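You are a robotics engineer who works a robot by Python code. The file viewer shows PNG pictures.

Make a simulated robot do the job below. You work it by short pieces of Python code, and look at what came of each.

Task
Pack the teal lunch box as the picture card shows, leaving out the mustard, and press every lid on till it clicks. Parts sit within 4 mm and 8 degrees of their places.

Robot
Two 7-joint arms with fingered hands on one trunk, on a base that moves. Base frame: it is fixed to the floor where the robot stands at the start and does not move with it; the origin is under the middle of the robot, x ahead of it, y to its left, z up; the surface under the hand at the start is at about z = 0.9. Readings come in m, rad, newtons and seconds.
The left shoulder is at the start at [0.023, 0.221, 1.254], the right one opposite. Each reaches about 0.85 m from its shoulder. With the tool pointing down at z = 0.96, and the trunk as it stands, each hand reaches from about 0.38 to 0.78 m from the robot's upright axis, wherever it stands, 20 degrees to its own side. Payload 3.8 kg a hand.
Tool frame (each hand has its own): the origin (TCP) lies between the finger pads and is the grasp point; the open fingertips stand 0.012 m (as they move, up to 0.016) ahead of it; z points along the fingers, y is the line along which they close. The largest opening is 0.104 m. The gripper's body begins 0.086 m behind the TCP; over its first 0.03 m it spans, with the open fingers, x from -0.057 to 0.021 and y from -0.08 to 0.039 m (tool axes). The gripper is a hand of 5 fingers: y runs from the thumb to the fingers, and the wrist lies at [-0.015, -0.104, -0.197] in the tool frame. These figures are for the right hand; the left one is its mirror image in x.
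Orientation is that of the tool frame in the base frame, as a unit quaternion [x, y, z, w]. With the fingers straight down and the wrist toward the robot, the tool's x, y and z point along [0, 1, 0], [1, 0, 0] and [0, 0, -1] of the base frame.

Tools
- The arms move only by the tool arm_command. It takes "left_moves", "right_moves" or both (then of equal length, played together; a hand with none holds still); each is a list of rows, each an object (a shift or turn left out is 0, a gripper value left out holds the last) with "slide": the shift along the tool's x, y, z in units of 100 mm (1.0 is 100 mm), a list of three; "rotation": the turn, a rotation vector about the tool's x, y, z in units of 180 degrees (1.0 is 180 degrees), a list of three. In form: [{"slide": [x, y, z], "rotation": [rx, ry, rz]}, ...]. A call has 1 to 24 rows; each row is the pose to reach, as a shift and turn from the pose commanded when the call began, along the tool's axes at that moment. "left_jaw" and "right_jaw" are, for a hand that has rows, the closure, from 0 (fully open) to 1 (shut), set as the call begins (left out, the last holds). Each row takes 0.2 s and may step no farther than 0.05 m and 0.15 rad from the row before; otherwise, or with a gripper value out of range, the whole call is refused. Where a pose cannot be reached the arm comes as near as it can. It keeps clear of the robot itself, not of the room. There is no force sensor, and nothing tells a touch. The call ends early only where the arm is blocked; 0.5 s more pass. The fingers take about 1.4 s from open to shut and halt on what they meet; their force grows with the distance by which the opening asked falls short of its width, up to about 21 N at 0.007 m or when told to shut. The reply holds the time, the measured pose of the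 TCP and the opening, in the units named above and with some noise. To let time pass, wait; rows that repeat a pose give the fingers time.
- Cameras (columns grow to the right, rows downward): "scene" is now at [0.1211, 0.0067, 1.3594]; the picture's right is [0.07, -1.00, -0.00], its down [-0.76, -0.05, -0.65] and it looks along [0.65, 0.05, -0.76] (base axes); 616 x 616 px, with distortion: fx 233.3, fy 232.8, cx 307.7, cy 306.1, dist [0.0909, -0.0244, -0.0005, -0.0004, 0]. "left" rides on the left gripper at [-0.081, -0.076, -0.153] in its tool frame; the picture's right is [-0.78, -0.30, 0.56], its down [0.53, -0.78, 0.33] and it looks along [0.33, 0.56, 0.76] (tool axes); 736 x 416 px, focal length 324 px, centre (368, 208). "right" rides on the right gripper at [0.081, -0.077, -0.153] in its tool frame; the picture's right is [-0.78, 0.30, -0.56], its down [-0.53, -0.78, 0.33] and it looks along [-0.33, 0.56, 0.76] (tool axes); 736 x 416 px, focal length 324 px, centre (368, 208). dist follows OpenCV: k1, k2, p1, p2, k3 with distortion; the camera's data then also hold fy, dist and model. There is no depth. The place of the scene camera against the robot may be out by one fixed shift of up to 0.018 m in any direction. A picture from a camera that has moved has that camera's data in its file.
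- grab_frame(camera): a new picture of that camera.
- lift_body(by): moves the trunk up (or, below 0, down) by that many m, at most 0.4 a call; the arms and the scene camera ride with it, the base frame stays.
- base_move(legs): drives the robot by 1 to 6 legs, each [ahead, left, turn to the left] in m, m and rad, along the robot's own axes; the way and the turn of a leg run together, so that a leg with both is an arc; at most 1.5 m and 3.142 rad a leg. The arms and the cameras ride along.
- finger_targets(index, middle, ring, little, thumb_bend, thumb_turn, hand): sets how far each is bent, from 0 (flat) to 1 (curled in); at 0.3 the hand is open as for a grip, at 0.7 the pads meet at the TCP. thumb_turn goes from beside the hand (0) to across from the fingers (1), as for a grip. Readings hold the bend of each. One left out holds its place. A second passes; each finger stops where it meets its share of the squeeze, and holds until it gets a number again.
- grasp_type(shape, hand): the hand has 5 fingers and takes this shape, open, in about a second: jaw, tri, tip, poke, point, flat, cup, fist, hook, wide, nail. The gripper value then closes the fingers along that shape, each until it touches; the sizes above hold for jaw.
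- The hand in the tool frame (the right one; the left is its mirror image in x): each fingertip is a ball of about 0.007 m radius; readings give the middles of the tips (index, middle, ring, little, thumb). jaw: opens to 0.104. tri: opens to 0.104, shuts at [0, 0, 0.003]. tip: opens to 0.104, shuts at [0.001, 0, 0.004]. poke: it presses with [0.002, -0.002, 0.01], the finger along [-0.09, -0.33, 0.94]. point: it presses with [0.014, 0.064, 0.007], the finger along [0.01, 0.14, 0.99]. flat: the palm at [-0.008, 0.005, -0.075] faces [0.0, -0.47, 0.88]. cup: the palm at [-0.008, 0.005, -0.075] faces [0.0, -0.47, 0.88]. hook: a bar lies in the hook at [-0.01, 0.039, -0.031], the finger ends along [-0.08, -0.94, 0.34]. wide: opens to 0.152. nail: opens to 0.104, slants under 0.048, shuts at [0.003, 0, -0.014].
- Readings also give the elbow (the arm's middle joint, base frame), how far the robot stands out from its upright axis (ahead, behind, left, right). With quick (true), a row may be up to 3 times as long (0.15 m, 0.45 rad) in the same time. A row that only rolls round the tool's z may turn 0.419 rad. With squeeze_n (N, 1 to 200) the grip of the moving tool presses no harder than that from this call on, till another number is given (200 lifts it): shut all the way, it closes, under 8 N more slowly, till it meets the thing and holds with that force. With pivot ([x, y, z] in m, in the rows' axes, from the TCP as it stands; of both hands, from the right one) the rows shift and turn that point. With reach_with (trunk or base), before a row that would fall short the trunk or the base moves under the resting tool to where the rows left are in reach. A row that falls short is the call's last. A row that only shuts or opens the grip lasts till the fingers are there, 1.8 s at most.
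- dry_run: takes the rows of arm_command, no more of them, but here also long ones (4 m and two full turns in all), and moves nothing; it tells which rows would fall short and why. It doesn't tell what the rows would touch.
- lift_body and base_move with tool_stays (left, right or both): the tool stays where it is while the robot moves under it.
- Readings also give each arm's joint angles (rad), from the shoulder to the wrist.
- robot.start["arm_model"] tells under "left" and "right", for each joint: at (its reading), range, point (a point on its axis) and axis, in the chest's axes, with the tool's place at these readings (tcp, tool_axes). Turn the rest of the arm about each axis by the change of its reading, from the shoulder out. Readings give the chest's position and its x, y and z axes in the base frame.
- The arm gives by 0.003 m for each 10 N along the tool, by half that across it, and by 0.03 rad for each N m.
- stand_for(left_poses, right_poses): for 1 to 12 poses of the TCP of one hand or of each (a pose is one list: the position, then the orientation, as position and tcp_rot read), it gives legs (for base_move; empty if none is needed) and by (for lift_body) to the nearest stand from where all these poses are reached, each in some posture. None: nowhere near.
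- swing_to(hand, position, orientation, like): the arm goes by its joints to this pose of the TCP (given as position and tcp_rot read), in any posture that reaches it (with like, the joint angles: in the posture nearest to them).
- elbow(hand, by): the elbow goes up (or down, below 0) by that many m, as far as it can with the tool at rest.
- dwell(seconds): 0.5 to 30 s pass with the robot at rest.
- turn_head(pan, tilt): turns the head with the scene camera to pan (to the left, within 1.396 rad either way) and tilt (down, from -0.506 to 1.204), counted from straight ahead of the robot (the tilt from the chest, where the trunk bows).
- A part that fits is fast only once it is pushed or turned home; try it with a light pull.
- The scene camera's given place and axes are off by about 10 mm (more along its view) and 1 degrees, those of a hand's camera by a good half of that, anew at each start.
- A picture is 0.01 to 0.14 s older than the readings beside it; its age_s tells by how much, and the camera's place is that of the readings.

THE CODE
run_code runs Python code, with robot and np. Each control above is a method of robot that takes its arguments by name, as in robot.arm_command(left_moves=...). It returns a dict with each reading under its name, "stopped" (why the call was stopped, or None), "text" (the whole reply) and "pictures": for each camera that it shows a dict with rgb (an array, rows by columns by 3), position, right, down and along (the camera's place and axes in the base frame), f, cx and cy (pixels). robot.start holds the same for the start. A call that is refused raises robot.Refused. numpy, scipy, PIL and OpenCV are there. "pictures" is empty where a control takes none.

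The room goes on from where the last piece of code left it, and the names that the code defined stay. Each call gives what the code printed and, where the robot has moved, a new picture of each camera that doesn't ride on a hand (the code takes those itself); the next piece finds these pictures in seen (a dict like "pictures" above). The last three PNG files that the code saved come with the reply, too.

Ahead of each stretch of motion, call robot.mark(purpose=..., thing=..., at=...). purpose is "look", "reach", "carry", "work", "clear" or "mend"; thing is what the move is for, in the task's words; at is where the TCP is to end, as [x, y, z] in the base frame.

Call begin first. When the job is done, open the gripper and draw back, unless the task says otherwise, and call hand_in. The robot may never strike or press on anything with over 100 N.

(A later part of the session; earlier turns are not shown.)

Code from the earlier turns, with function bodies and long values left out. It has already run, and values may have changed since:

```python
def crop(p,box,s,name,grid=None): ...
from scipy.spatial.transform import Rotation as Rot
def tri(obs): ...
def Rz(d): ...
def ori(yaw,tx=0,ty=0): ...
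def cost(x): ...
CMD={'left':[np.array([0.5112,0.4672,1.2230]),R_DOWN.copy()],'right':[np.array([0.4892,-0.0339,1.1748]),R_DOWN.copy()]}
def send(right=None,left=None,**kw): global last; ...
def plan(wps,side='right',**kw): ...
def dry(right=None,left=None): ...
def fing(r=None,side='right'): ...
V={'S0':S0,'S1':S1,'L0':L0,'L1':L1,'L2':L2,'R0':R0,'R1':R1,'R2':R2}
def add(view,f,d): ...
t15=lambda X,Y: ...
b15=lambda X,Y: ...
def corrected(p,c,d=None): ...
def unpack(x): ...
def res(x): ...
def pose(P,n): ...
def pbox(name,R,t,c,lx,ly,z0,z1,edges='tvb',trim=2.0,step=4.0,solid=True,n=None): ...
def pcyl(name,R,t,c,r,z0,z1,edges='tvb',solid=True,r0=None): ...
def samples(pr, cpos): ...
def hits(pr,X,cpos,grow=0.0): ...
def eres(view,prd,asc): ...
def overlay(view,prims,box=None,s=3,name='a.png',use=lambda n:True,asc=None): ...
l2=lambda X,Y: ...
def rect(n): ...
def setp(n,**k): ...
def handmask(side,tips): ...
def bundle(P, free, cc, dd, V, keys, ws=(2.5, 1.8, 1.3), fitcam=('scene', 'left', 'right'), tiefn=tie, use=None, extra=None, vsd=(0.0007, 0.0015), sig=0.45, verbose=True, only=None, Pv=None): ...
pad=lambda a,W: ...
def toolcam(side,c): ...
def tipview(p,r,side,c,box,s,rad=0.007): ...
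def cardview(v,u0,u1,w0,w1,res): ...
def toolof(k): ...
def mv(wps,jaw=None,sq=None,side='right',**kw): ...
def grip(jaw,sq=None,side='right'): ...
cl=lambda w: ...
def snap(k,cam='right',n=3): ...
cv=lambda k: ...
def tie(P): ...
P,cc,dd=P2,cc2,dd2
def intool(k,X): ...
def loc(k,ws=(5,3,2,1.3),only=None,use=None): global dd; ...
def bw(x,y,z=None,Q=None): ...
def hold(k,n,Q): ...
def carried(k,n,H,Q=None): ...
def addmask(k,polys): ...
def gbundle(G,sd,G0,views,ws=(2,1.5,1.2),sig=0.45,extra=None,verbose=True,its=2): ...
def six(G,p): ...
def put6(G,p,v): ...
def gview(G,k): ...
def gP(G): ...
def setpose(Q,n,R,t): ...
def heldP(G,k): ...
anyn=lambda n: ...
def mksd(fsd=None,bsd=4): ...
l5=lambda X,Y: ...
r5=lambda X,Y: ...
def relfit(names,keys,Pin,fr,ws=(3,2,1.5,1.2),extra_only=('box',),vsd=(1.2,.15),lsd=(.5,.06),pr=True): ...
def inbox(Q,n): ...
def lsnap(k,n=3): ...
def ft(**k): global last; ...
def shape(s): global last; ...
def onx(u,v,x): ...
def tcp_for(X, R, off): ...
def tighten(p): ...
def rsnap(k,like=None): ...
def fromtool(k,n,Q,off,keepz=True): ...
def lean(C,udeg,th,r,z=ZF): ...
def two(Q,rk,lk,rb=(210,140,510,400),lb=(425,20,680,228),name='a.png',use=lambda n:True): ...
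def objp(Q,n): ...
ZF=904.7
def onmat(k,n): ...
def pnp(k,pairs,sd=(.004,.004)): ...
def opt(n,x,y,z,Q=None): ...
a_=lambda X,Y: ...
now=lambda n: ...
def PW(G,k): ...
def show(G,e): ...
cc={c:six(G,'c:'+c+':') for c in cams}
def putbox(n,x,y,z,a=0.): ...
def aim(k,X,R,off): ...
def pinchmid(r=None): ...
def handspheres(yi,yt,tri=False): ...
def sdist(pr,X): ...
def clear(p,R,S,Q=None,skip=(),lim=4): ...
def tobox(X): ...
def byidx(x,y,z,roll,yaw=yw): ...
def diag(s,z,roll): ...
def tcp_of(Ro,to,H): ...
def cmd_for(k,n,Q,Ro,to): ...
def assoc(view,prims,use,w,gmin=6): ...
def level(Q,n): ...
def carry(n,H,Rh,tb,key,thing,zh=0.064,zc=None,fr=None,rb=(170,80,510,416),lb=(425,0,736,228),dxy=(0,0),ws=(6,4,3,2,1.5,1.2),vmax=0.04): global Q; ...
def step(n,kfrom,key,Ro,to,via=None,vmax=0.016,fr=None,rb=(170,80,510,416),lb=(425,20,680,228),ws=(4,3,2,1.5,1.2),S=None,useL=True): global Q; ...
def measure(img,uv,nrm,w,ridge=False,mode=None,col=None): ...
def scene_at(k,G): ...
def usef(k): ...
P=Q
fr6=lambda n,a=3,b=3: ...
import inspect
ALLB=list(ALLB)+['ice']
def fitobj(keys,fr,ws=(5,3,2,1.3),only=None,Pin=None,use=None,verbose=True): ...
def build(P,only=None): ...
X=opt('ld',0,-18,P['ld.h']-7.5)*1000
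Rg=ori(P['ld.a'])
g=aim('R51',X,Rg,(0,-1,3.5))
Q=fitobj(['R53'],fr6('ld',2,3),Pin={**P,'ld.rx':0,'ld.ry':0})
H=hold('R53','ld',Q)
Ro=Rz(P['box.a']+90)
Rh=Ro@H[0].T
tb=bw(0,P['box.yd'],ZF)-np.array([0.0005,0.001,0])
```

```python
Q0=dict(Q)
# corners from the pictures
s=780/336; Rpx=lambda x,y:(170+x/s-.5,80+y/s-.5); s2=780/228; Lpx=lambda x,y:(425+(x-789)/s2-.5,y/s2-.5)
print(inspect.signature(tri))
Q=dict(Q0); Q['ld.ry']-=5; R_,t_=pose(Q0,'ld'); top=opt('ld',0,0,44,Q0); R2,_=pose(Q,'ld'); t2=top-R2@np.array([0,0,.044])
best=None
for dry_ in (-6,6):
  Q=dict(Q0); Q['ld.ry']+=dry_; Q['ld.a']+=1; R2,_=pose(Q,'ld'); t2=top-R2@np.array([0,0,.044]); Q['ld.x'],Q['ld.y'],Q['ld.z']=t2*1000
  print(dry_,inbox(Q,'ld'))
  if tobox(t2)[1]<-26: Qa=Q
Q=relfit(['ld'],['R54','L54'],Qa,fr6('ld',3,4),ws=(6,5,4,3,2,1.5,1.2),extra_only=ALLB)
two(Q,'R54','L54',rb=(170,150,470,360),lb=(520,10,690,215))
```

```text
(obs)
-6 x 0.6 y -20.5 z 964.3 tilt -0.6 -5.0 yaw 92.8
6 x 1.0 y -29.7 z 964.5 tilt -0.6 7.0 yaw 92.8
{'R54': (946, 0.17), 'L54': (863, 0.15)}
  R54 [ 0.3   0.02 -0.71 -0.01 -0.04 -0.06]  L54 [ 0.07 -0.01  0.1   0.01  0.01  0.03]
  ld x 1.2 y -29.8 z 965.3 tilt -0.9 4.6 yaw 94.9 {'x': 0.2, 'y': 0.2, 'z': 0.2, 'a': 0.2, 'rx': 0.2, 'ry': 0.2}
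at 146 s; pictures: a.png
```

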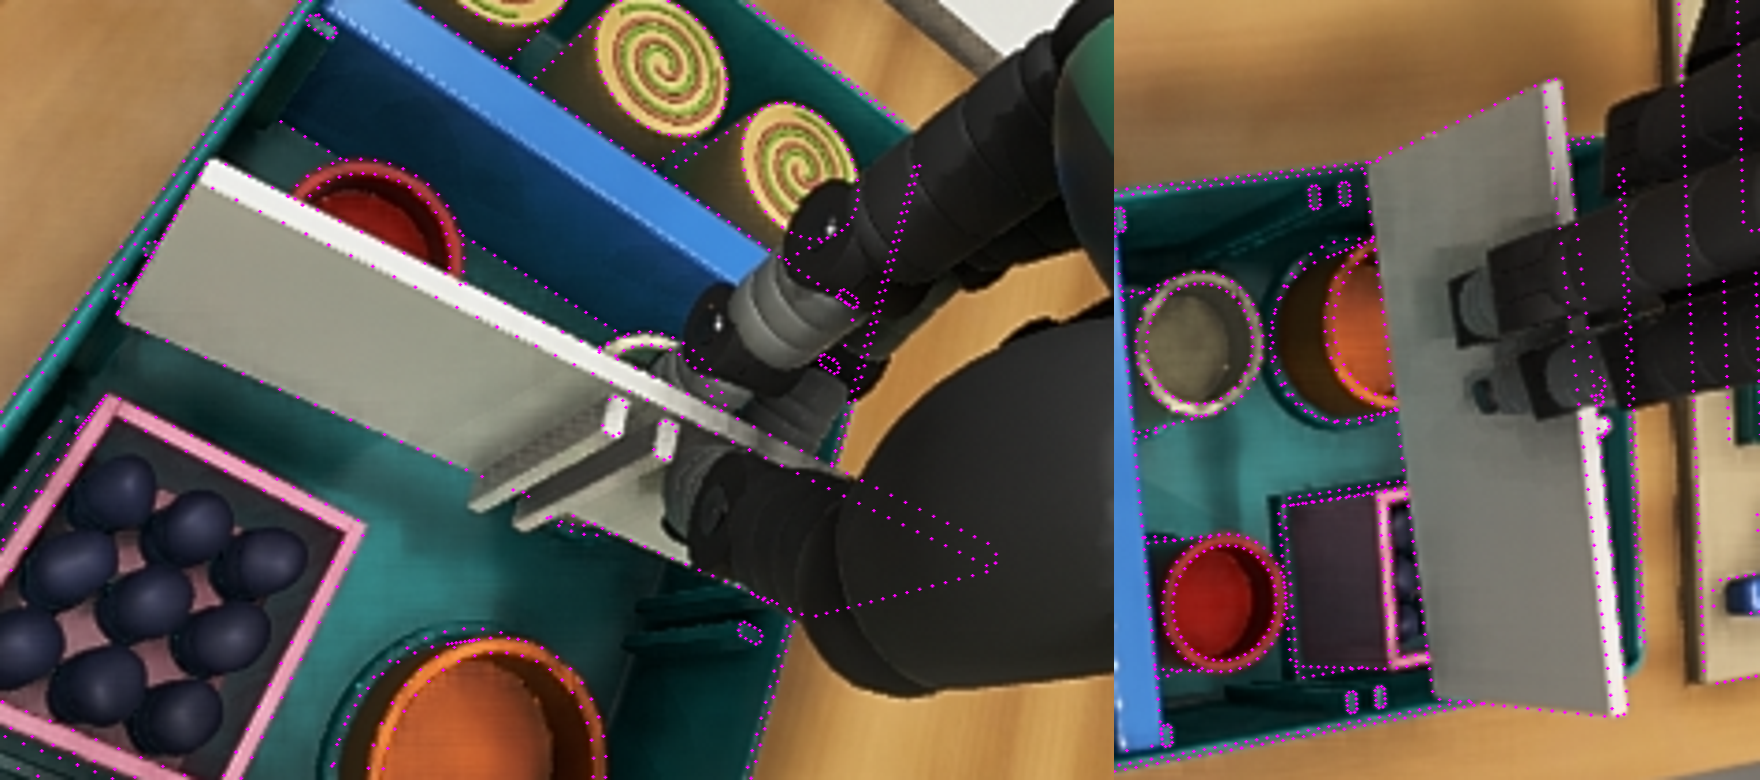

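```python
step('ld','54','55',Rz(P['box.a']+90),bw(0,P['box.yd'],959),fr=fr6('ld',2,2),rb=(170,150,470,360),lb=(520,10,690,215))
```

```text
right t 146.6 stopped None pos [0.503  0.2623 1.0058] err mm [0.6 0.  0.6] deg [ 0.04 -0.06  0.15] w 0.0 q [1.356, 0.44, -1.377, 1.417, 1.728, -0.993, -0.6]
tri [0.69, 0.7, 1.0, 1.0, 0.69, 1.0] [[9.2, 3.7, 4.8], [-8.9, 6.1, 3.6], [-25.4, -3.2, -66.1], [-37.0, -5.0, -71.0], [-0.5, -7.3, 2.8]]
{'R55': (900, 0.17), 'L55': (808, 0.15)}
  R55 [ 0.41 -0.76 -0.09  0.05  0.03  0.05]  L55 [0.09 0.1  0.07 0.02 0.01 0.03]
  ld x 0.1 y -25.2 z 960.7 tilt -0.2 0.2 yaw 90.2 {'x': 0.1, 'y': 0.2, 'z': 0.2, 'a': 0.2, 'rx': 0.2, 'ry': 0.2}
hold [15.8667 -6.1178 45.9436] [16.0101 -6.2934 45.7101] tool-cmd [0.8 0.9 1.2]
at 147 s; pictures: scene, a.png
```

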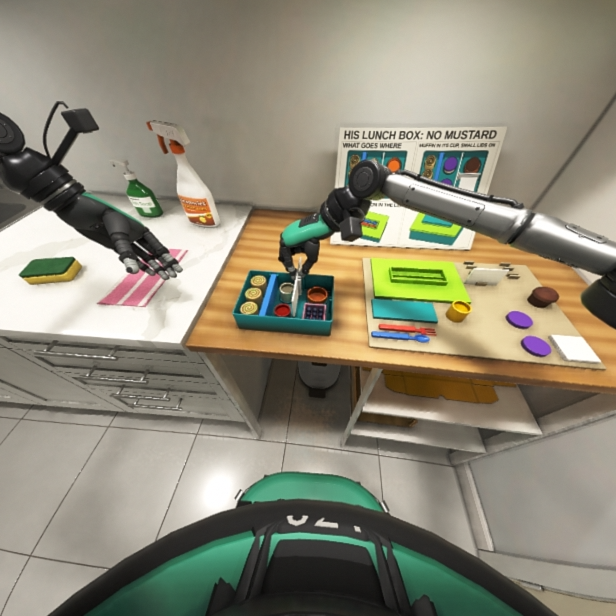

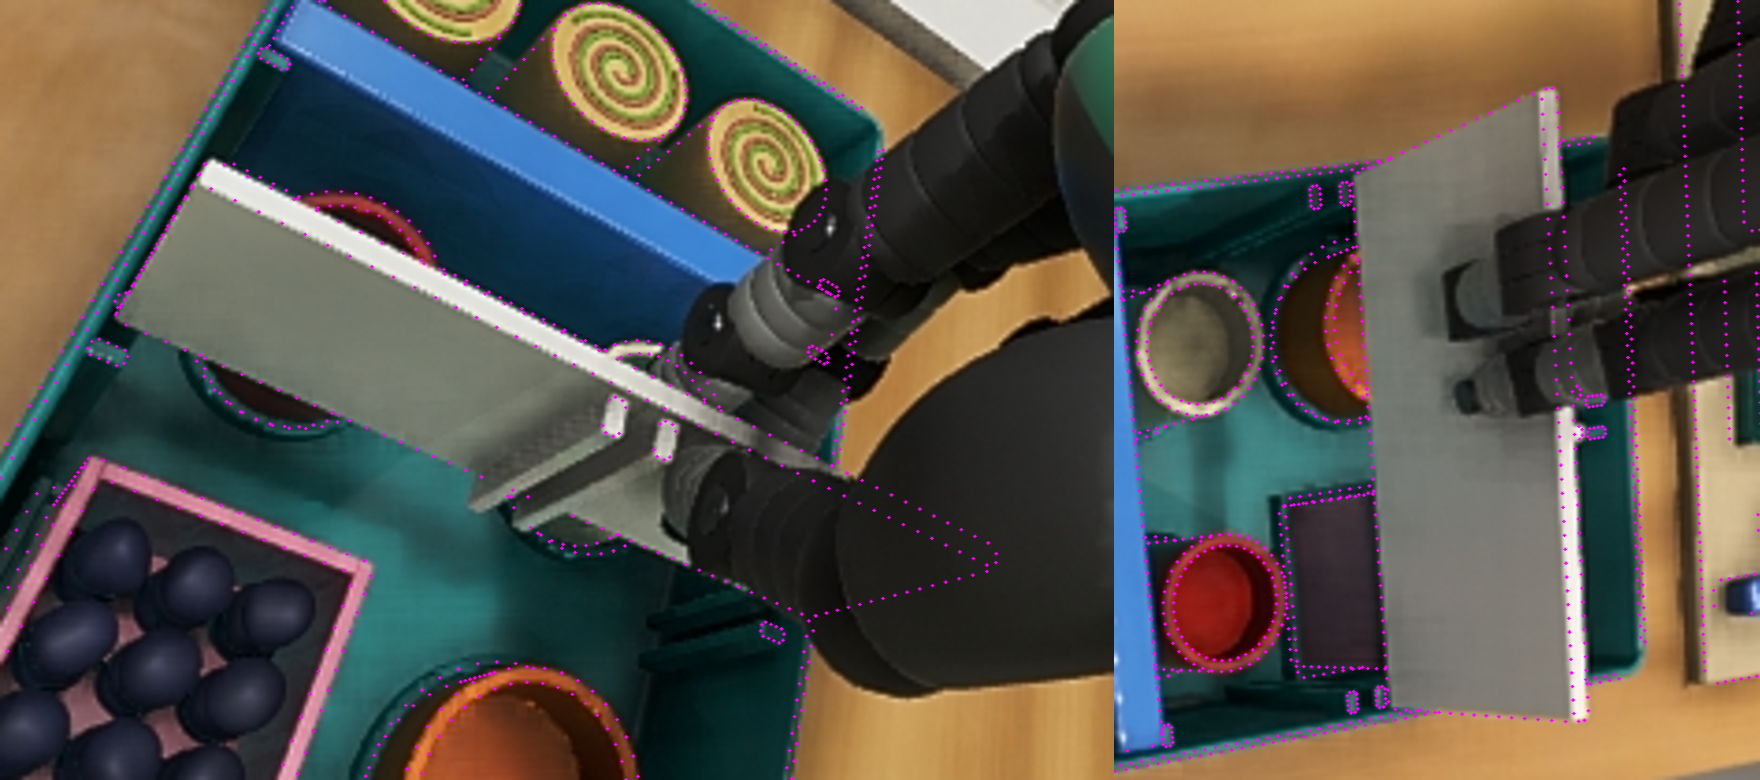

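```python
step('ld','55','56',Rz(P['box.a']+90),bw(0,P['box.yd'],942),vmax=0.008,fr=fr6('ld',2,2),rb=(170,150,470,360),lb=(520,10,690,215))
```

```text
right t 147.9 stopped None pos [0.503  0.2629 0.9886] err mm [0.5 0.5 2.1] deg [-0.13  0.03 -0.1 ] w 0.0 q [1.337, 0.435, -1.403, 1.401, 1.728, -0.956, -0.613]
tri [0.69, 0.7, 1.0, 1.0, 0.7, 1.0] [[10.1, 4.6, 4.4], [-8.9, 6.1, 3.6], [-25.4, -3.2, -66.1], [-37.0, -5.0, -71.0], [-0.5, -9.3, 3.0]]
{'R56': (479, 0.45), 'L56': (400, 0.46)}
  R56 [ 1.29 -0.83  1.65  0.01  0.21 -0.17]  L56 [ 1.21  0.41  0.05  0.08 -0.02 -0.1 ]
  ld x 1.8 y -24.7 z 940.0 tilt 0.6 0.3 yaw 88.1 {'x': 0.6, 'y': 0.6, 'z': 1.3, 'a': 0.6, 'rx': 0.9, 'ry': 0.9}
hold [16.0101 -6.2934 45.7101] [16.9377 -6.1355 47.6999] tool-cmd [3.4 0.5 1.2]
at 148 s; pictures: scene, a.png
```

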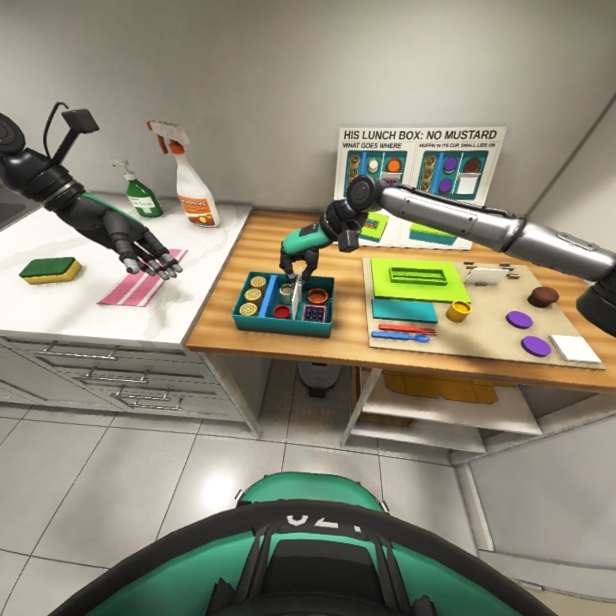

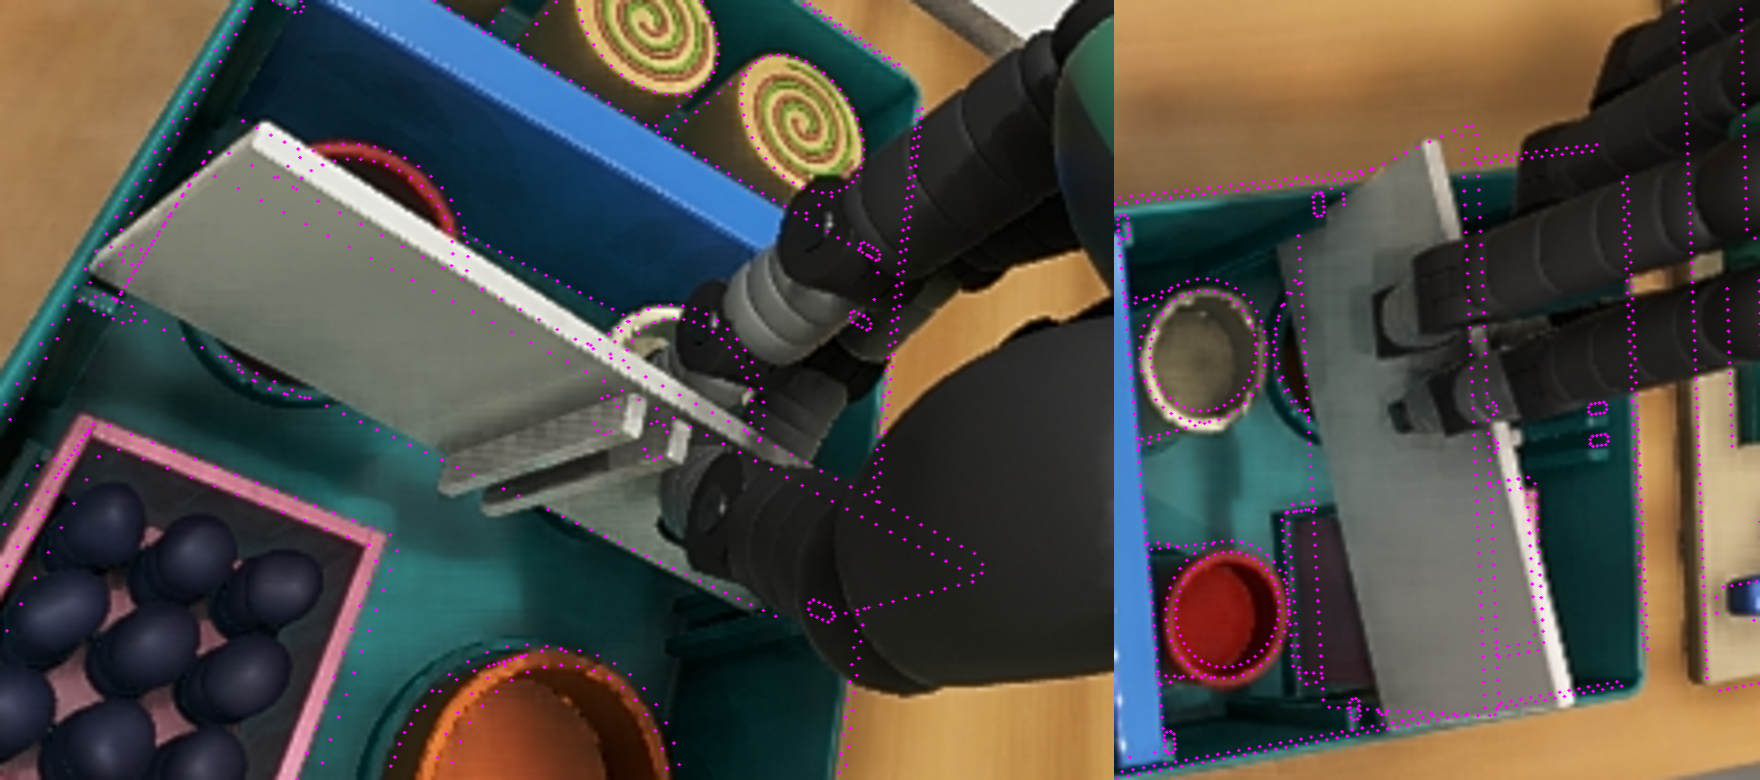

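```python
REL={}
def saverel(names=None):
    Rb,tb=pose(P,'box')
    for n in (names or ALLB):
        if n=='box': continue
        R,t=pose(P,n); REL[n]=(Rb.T@R,Rb.T@(t-tb))
def tiebox(G):
    Rb,tb=pose(G,'box')
    for n,(R,t) in REL.items():
        if n not in ALLB: continue
        x=(tb+Rb@t)*1000; e=Rot.from_matrix(Rb@R).as_euler('xyz',degrees=True)
        G[n+'.x'],G[n+'.y'],G[n+'.z'],G[n+'.a']=float(x[0]),float(x[1]),float(x[2]),float(e[2])
        if abs(e[0])+abs(e[1])>1e-6 or n+'.rx' in G: G[n+'.rx'],G[n+'.ry']=float(e[0]),float(e[1])
    return G
saverel()
def baked(keys):
    VV={}
    for k in keys:
        v=dict(V[k]); c=cv(k)
        for a in ('position','right','down','along'): v[a]=np.array(c[a])
        VV[k]=v
    return VV
def fitbox(keys,Pin=None,fr={'box.x':5,'box.y':5,'box.a':3},ws=(6,4,3,2,1.3),verbose=True):
    G,_,_=bundle(dict(Pin or P),fr,{c:np.zeros(6) for c in cc},{},baked(keys),keys,ws=ws,fitcam=(),vsd=(1e-6,1e-6),tiefn=tiebox,verbose=verbose,use=lambda k,n:n.split('/')[0] in ALLB)
    return {k:float(v) for k,v in tiebox(G).items()}
dd['L56']=dd['L55'].copy(); dd['R56']=dd['R55'].copy()
G=dict(P); G['box.x']-=3; tiebox(G)
G=fitbox(['L56'],G); print(P['box.x'],P['box.y'],P['box.a'])
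overlay(cv('L56'),build(G),(425,20,690,228),6,'a.png',lambda n:not n.startswith('ld'))
crop(V['R56'],(160,170,300,280),10,'b.png',10)
```

```text
{'L56': (761, 0.18)}
box.x 482.46(0.1); box.y 287.41(0.1); box.a -3.11(0.1)
487.0161471841722 287.90090187069535 -2.366509383835475
at 148 s; pictures: a.png, b.png
```

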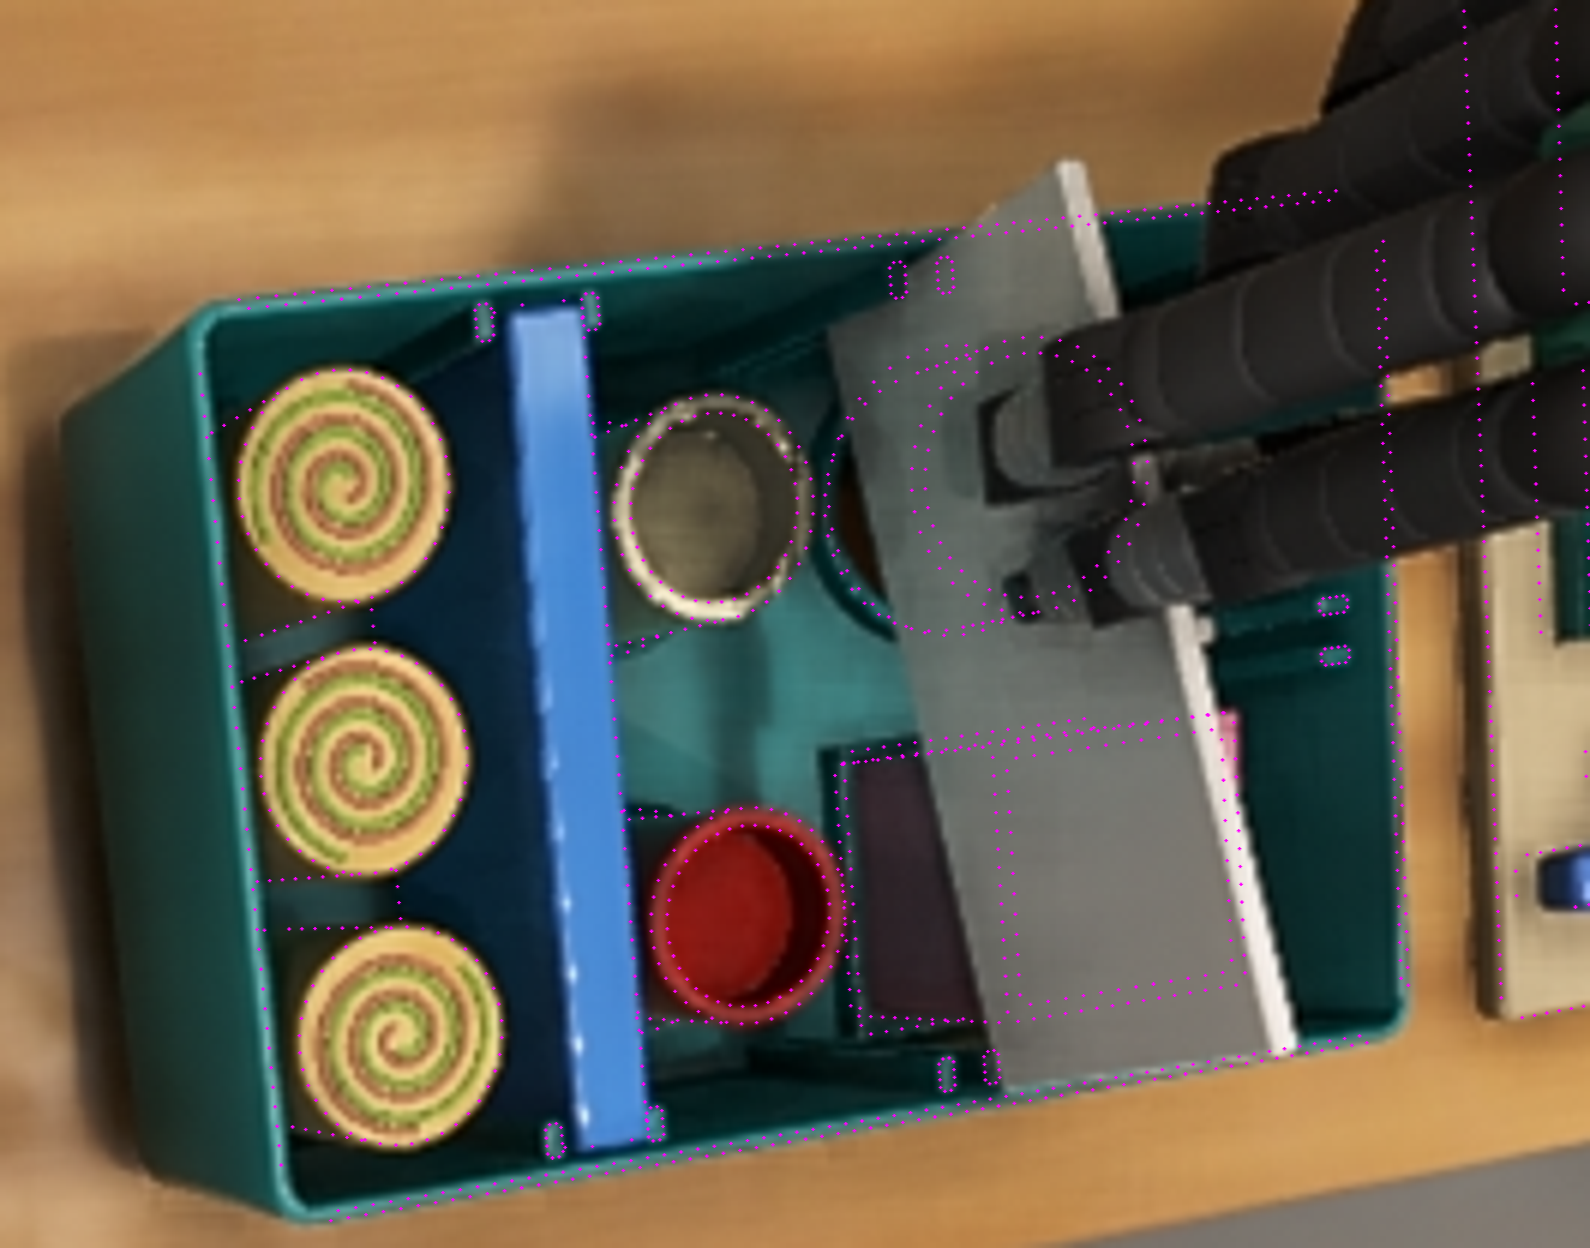

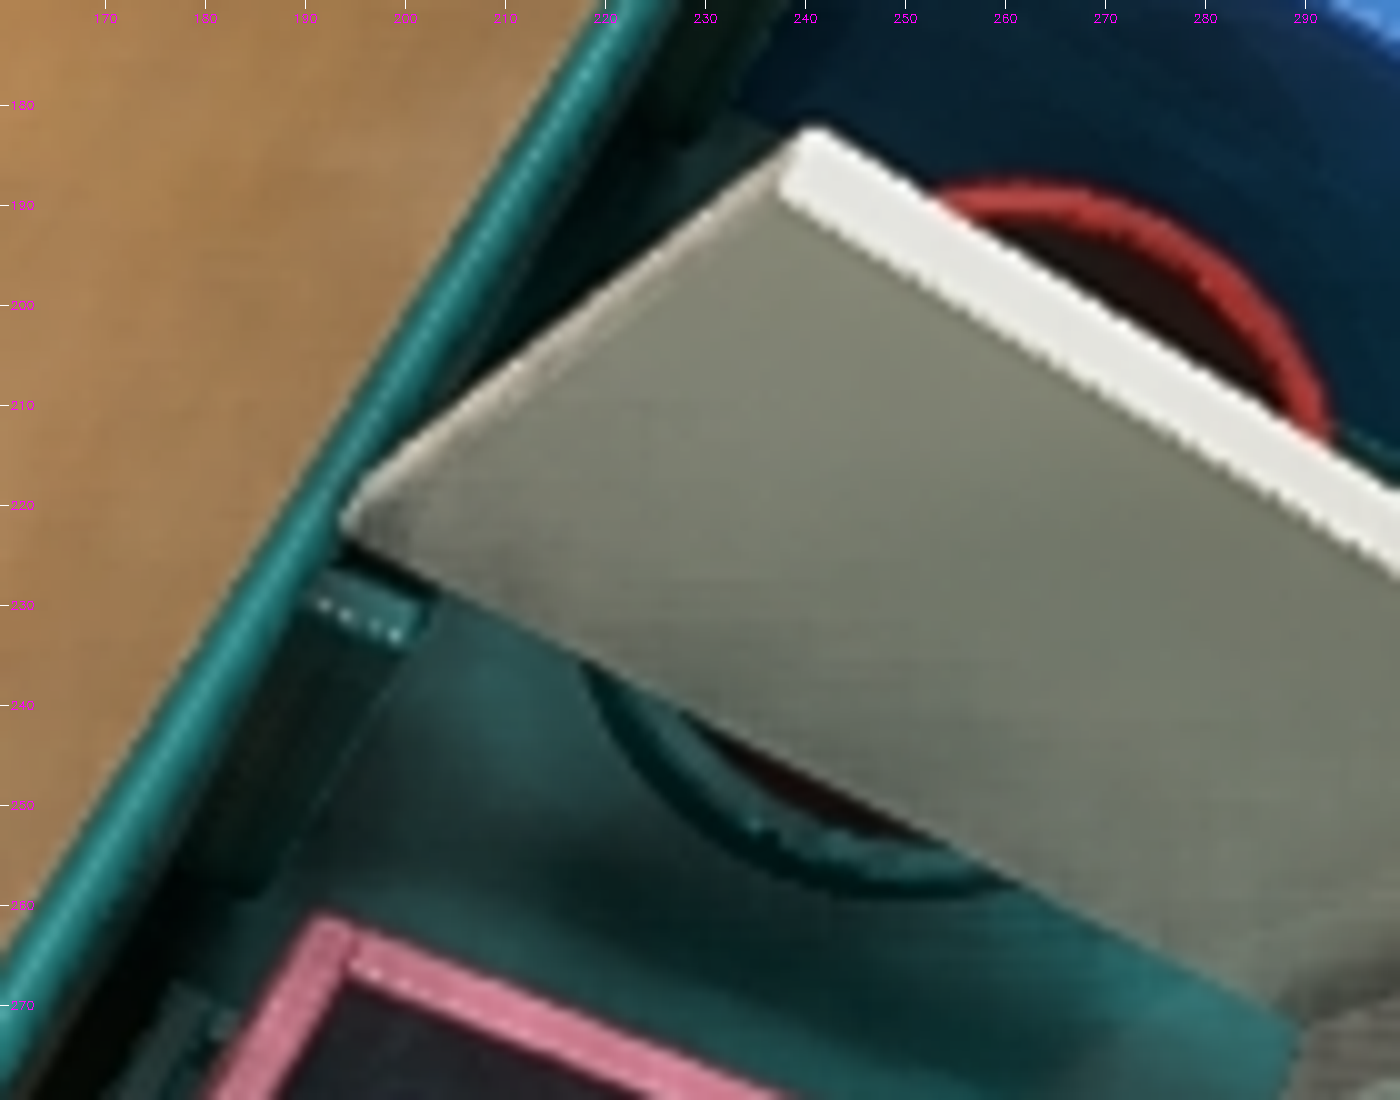

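```python
P.update(G)
Q=dict(P); H=hold('R55','ld',{**Q0,**{}}) 
# start from the pose before the catch, pivoted about the pinch
Qp={**P,'ld.rx':0.,'ld.ry':0.}
a,B=toolof('R56'); res=[]
for ang in (-9,):
    Rr=Rz(-2.37+90)@Rot.from_euler('x',-ang,degrees=True).as_matrix()
    piv=a+B@np.array([0,-1,4])/1000
    t=piv-Rr@np.array([0,-16,42])/1000
    e=Rot.from_matrix(Rr).as_euler('xyz',degrees=True)
    Qp.update({'ld.x':t[0]*1000,'ld.y':t[1]*1000,'ld.z':t[2]*1000,'ld.a':e[2],'ld.rx':e[0],'ld.ry':e[1]}); print(inbox(Qp,'ld'))
Q=relfit(['ld'],['R56','L56'],Qp,fr6('ld',4,5),ws=(7,6,5,4,3,2,1.5,1.2),extra_only=ALLB)
two(Q,'R56','L56',rb=(170,150,470,360),lb=(520,10,690,215))
for s in (1,-1): print(tobox(opt('ld',0,s*P['ld.ly']/2,0,Q)),tobox(opt('ld',0,s*P['ld.ly']/2,P['ld.h'],Q)))
print(hold('R56','ld',Q)[1]*1000)
```

```text
x 0.7 y -24.1 z 942.5 tilt 9.0 0.0 yaw 90.7
{'R56': (887, 0.17), 'L56': (775, 0.16)}
  R56 [-0.52 -0.85  1.45  0.06  0.02 -0.03]  L56 [ 0.07 -0.17 -0.24  0.01  0.    0.01]
  ld x -2.5 y -25.5 z 945.1 tilt 10.7 0.7 yaw 91.2 {'x': 0.2, 'y': 0.2, 'z': 0.2, 'a': 0.2, 'rx': 0.2, 'ry': 0.2}
[-70.2 -26.7 958. ] [ -60.8  -25.9 1007.6]
[ 65.2 -24.3 932.3] [ 74.6 -23.5 982. ]
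[23.4351 -7.6732 42.0781]
at 148 s; pictures: a.png
```

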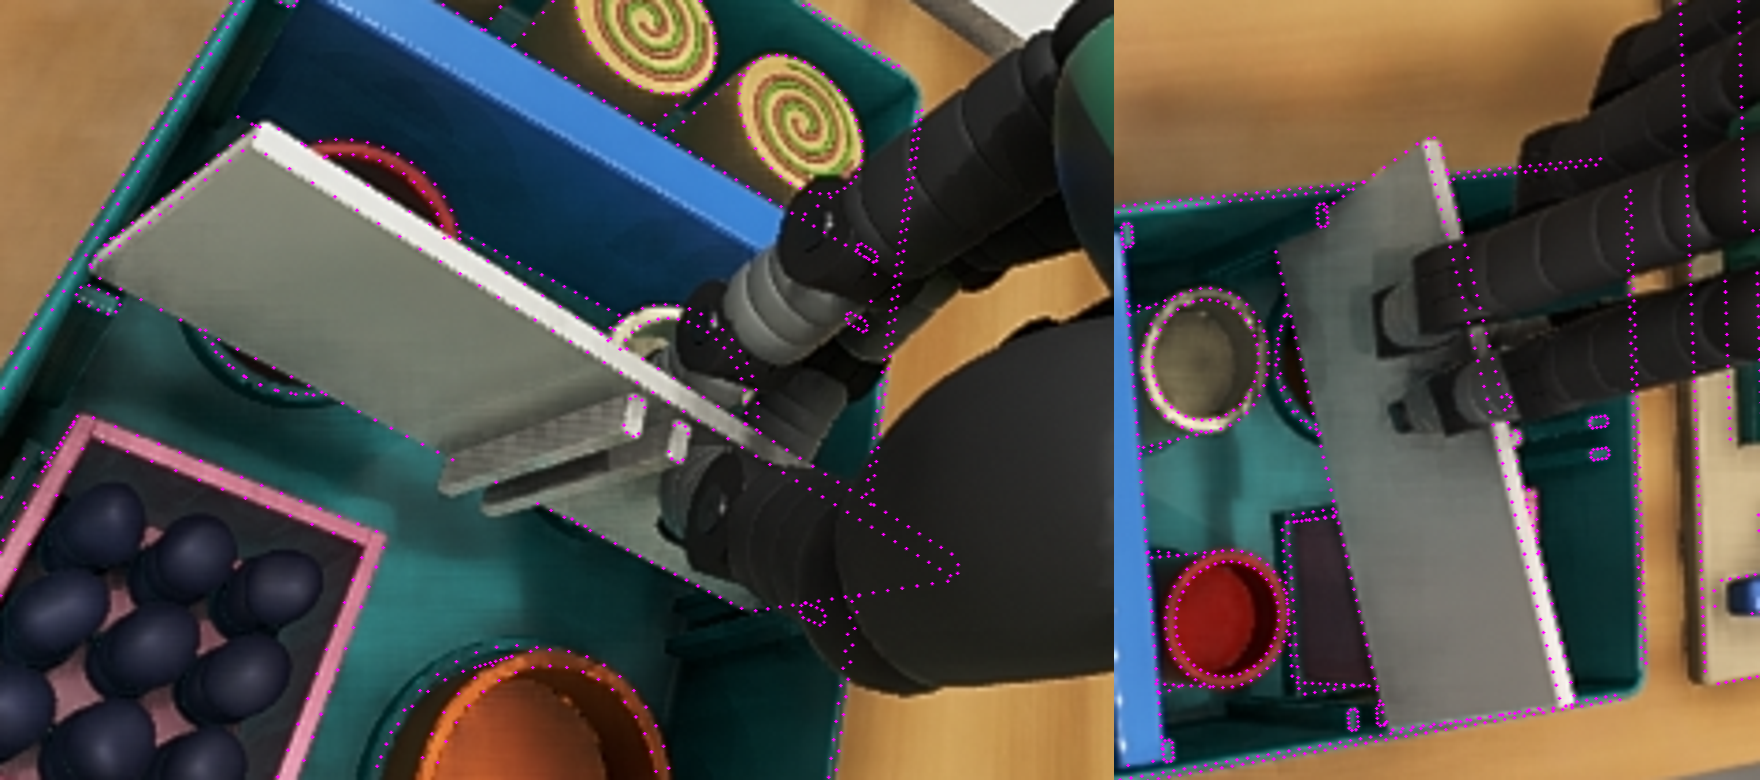

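```python
def ldpose(tilt,xn,zn,y=None):
    Ro=Rz(P['box.a']+90)@Rot.from_euler('x',tilt,degrees=True).as_matrix()
    return Ro,bw(xn,P['box.yd'] if y is None else y,zn)-Ro@np.array([0,P['ld.ly']/2,0])/1000
def offs(k): a,B=toolof(k); pc,Rc=V[k]['cmd']; return a-pc,Rc@B.T
H=hold('R56','ld',Q); o55=offs('R55'); print(offs('R56')[0]*1000,o55[0]*1000)
def cmdH(Ro,to,H,o): p,R=tcp_of(Ro,to,H); return p-o[0],o[1]@R
wp=[cmdH(*ldpose(8,-69.8,959.6),H,o55),cmdH(*ldpose(4.5,-68.6,959.5),H,o55)]
print(CMD['right'][0],[w[0] for w in wp])
pa=plan(wp,vmax=0.006,wmax=0.035,blend=0.002); fin=cmdH(*ldpose(0,-68.9,ZF),H,o55)
print(len(pa),dry(pa+[fin]).split('\n')[0]); print(clear(fin[0],fin[1],handspheres(6,-8,True),skip=('ld',),lim=5))
robot.mark(purpose='mend',thing='long divider',at=wp[-1][0].tolist())
send(pa); fing()
def look(n,kfrom,key,H,rb=(170,150,470,360),lb=(520,10,690,215),fr=None,ws=(5,4,3,2,1.5,1.2),box=True,show=True):
    global Q
    rsnap('R'+key,'R'+kfrom); lsnap('L'+key)
    if box:
        b0=np.array([P['box.x'],P['box.y'],P['box.a']]); G=fitbox(['L'+key],verbose=False,ws=(4,3,2,1.3)); d=np.array([G['box.x'],G['box.y'],G['box.a']])-b0; print('box moved',d.round(2))
        if abs(d[:2]).max()>.45 or abs(d[2])>.2: P.update(G); print(' -> box updated')
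    Q=carried('R'+key,n,H,{**P})
    Q=relfit([n],['R'+key,'L'+key],Q,fr or fr6(n,2,2.5),ws=ws,extra_only=ALLB)
    if show: two(Q,'R'+key,'L'+key,rb=rb,lb=lb)
    print('hold',H[1]*1000,hold('R'+key,n,Q)[1]*1000,'tool-cmd',(offs('R'+key)[0]*1000).round(1))
look('ld','56','57',H)
for s in (1,-1): print(tobox(opt('ld',0,s*P['ld.ly']/2,0,Q)),tobox(opt('ld',0,s*P['ld.ly']/2,P['ld.h'],Q)))
```

```text
[0.9982 0.5375 0.5878] [0.7793 0.8788 1.1876]
[0.5025 0.2624 0.9865] [array([0.5016, 0.2618, 0.9919]), array([0.5006, 0.2619, 0.9973])]
6 every row is in reach
{'idx-mayo': 3.4}
right t 149.4 stopped None pos [0.5014 0.2619 0.9971] err mm [ 0.8  0.  -0.2] deg [-0.12  0.08  0.09] w 0.0 q [1.351, 0.496, -1.422, 1.534, 1.613, -0.874, -0.524]
tri [0.69, 0.7, 1.0, 1.0, 0.69, 1.0] [[10.1, 4.6, 4.4], [-8.9, 6.1, 3.6], [-25.4, -3.2, -66.1], [-37.0, -5.0, -71.0], [-0.5, -9.3, 3.0]]
box moved [ 0.    0.55 -0.01]
 -> box updated
{'R57': (809, 0.2), 'L57': (763, 0.14)}
  R57 [ 0.15 -1.03 -0.3   0.04 -0.03 -0.02]  L57 [ 0.01  0.22  0.18  0.    0.02 -0.  ]
  ld x 0.9 y -24.7 z 952.2 tilt 2.4 0.1 yaw 90.3 {'x': 0.2, 'y': 0.2, 'z': 0.2, 'a': 0.2, 'rx': 0.2, 'ry': 0.2}
hold [23.4351 -7.6732 42.0781] [22.3055 -7.7367 43.2275] tool-cmd [0.5 1.7 0.3]
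[-68. -25. 955.] [ -65.9  -24.9 1005.6]
[ 69.7 -24.3 949.4] [ 71.8 -24.2 999.9]
at 149 s; pictures: scene, a.png
```

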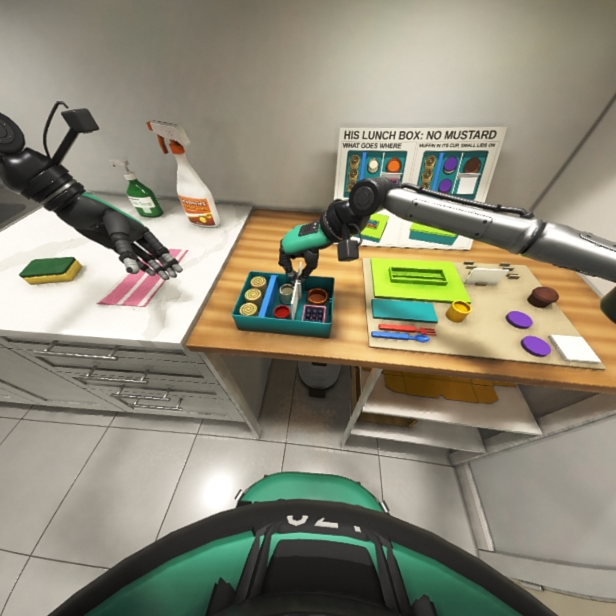

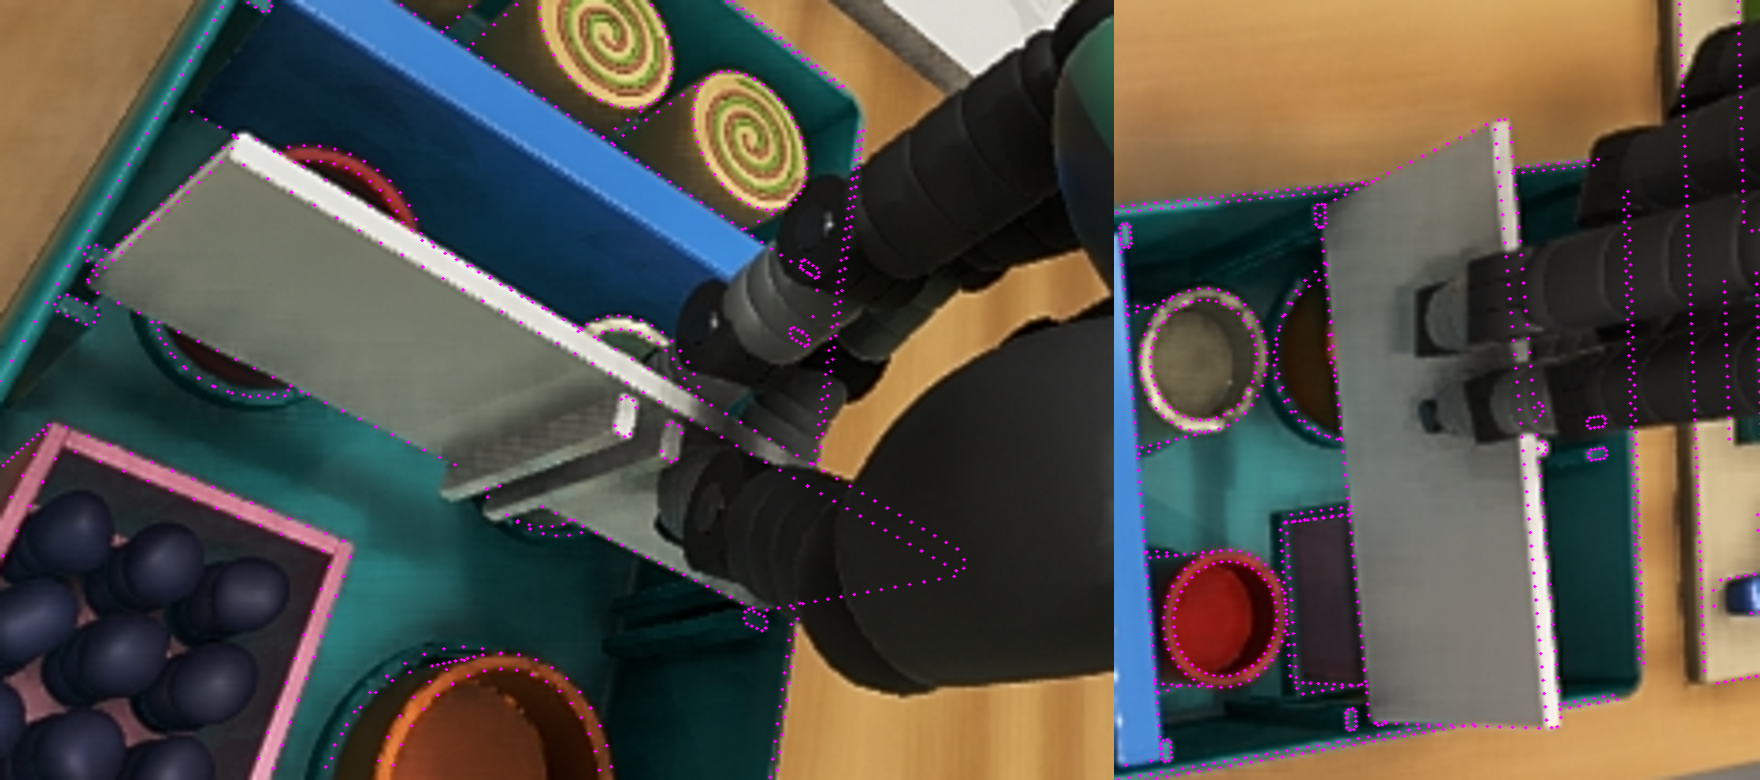

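```python
H=hold('R57','ld',Q); o=offs('R57')
wp=[cmdH(*ldpose(1.2,-68.5,950),H,o),cmdH(*ldpose(0,-68.8,942),H,o)]
robot.mark(purpose='carry',thing='long divider',at=wp[-1][0].tolist())
send(plan(wp,vmax=0.005,wmax=0.03,blend=0.002)); fing()
look('ld','57','58',H)
for s in (1,-1): print(tobox(opt('ld',0,s*P['ld.ly']/2,0,Q)),tobox(opt('ld',0,s*P['ld.ly']/2,P['ld.h'],Q)))
```

```text
right t 150.3 stopped None pos [0.4994 0.2621 0.9869] err mm [ 1.4  0.4 -0.9] deg [0.11 0.34 0.31] w 0.0 q [1.335, 0.515, -1.438, 1.574, 1.555, -0.827, -0.499]
tri [0.69, 0.7, 1.0, 1.0, 0.69, 1.0] [[10.1, 4.6, 4.4], [-8.9, 6.1, 3.6], [-25.4, -3.2, -66.1], [-37.0, -5.0, -71.0], [-0.5, -9.3, 3.0]]
box moved [ 0.17 -0.06  0.06]
{'R58': (802, 0.2), 'L58': (748, 0.14)}
  R58 [-0.17 -0.16  0.38 -0.02  0.02  0.03]  L58 [-0.04  0.14  0.09 -0.    0.    0.03]
  ld x 1.2 y -24.8 z 941.1 tilt -1.3 -0.4 yaw 90.1 {'x': 0.2, 'y': 0.2, 'z': 0.2, 'a': 0.2, 'rx': 0.2, 'ry': 0.3}
hold [22.3055 -7.7367 43.2275] [21.2116 -7.609  43.7874] tool-cmd [ 0.6  1.5 -0.2]
[-67.7 -25.  939.5] [-68.9 -25.3 990.1]
[ 70.1 -24.7 942.7] [ 68.9 -25.1 993.3]
at 150 s; pictures: scene, a.png
```

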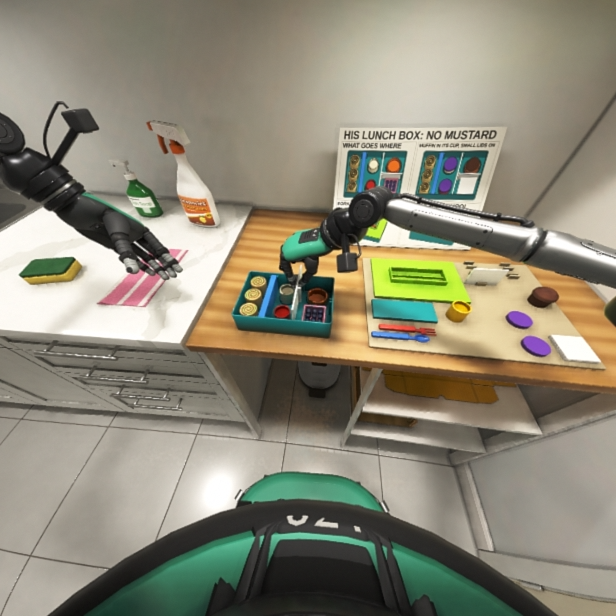

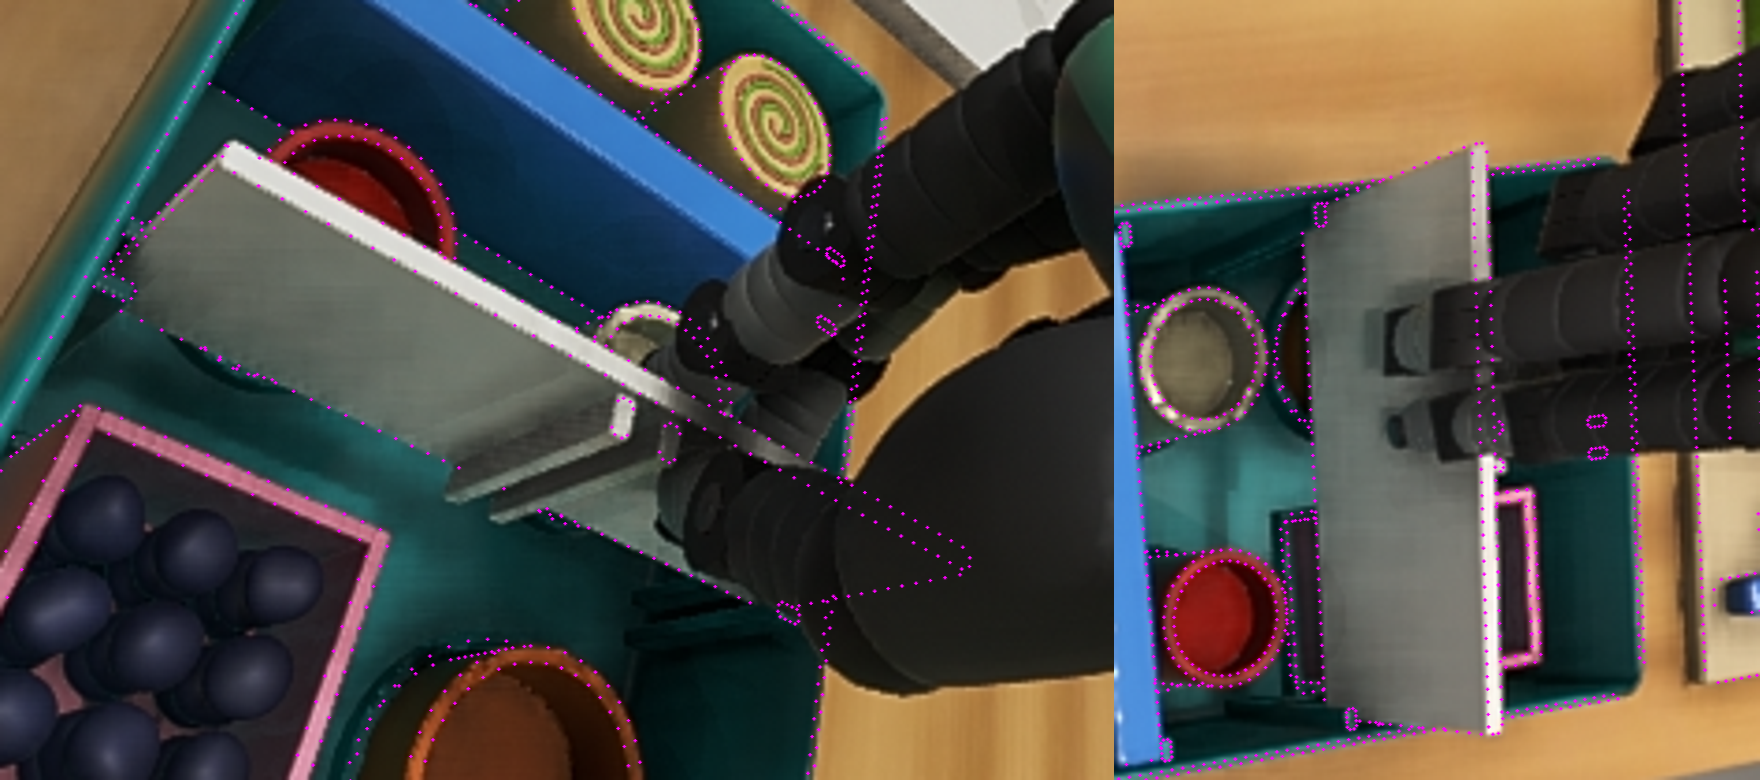

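```python
H=hold('R58','ld',Q); o=offs('R58')
wp=[cmdH(*ldpose(-0.3,-68.6,935),H,o),cmdH(*ldpose(-0.3,-68.6,ZF-0.8),H,o)]
robot.mark(purpose='carry',thing='long divider',at=wp[-1][0].tolist())
send(plan(wp,vmax=0.010,wmax=0.05,blend=0.003)); fing()
look('ld','58','59',H,lb=(490,30,660,225))
for s in (1,-1): print(tobox(opt('ld',0,s*P['ld.ly']/2,0,Q)),tobox(opt('ld',0,s*P['ld.ly']/2,P['ld.h'],Q)))
```

```text
right t 151.8 stopped None pos [0.4997 0.2622 0.9525] err mm [1.8 0.2 1.8] deg [-0.21 -0.29  0.17] w 0.0 q [1.299, 0.494, -1.482, 1.527, 1.55, -0.777, -0.536]
tri [0.69, 0.7, 1.0, 1.0, 0.69, 1.0] [[10.1, 4.6, 4.4], [-8.8, 5.6, 2.6], [-25.4, -3.2, -66.1], [-37.0, -5.0, -71.0], [-0.5, -9.3, 3.0]]
box moved [ 0.06 -0.02  0.03]
{'R59': (737, 0.18), 'L59': (804, 0.15)}
  R59 [ 0.04 -0.63 -0.52  0.05 -0.05  0.03]  L59 [ 0.03  0.16  0.04 -0.    0.01  0.02]
  ld x 1.1 y -24.6 z 905.3 tilt -0.7 0.1 yaw 89.8 {'x': 0.4, 'y': 0.4, 'z': 0.3, 'a': 0.2, 'rx': 0.3, 'ry': 0.5}
hold [21.2116 -7.609  43.7874] [21.1944 -7.4181 43.4889] tool-cmd [1.  1.7 0.7]
[-67.8 -24.3 904.5] [-68.4 -24.3 955.1]
[ 70.  -24.9 906.1] [ 69.4 -24.9 956.7]
at 152 s; pictures: scene, a.png
```

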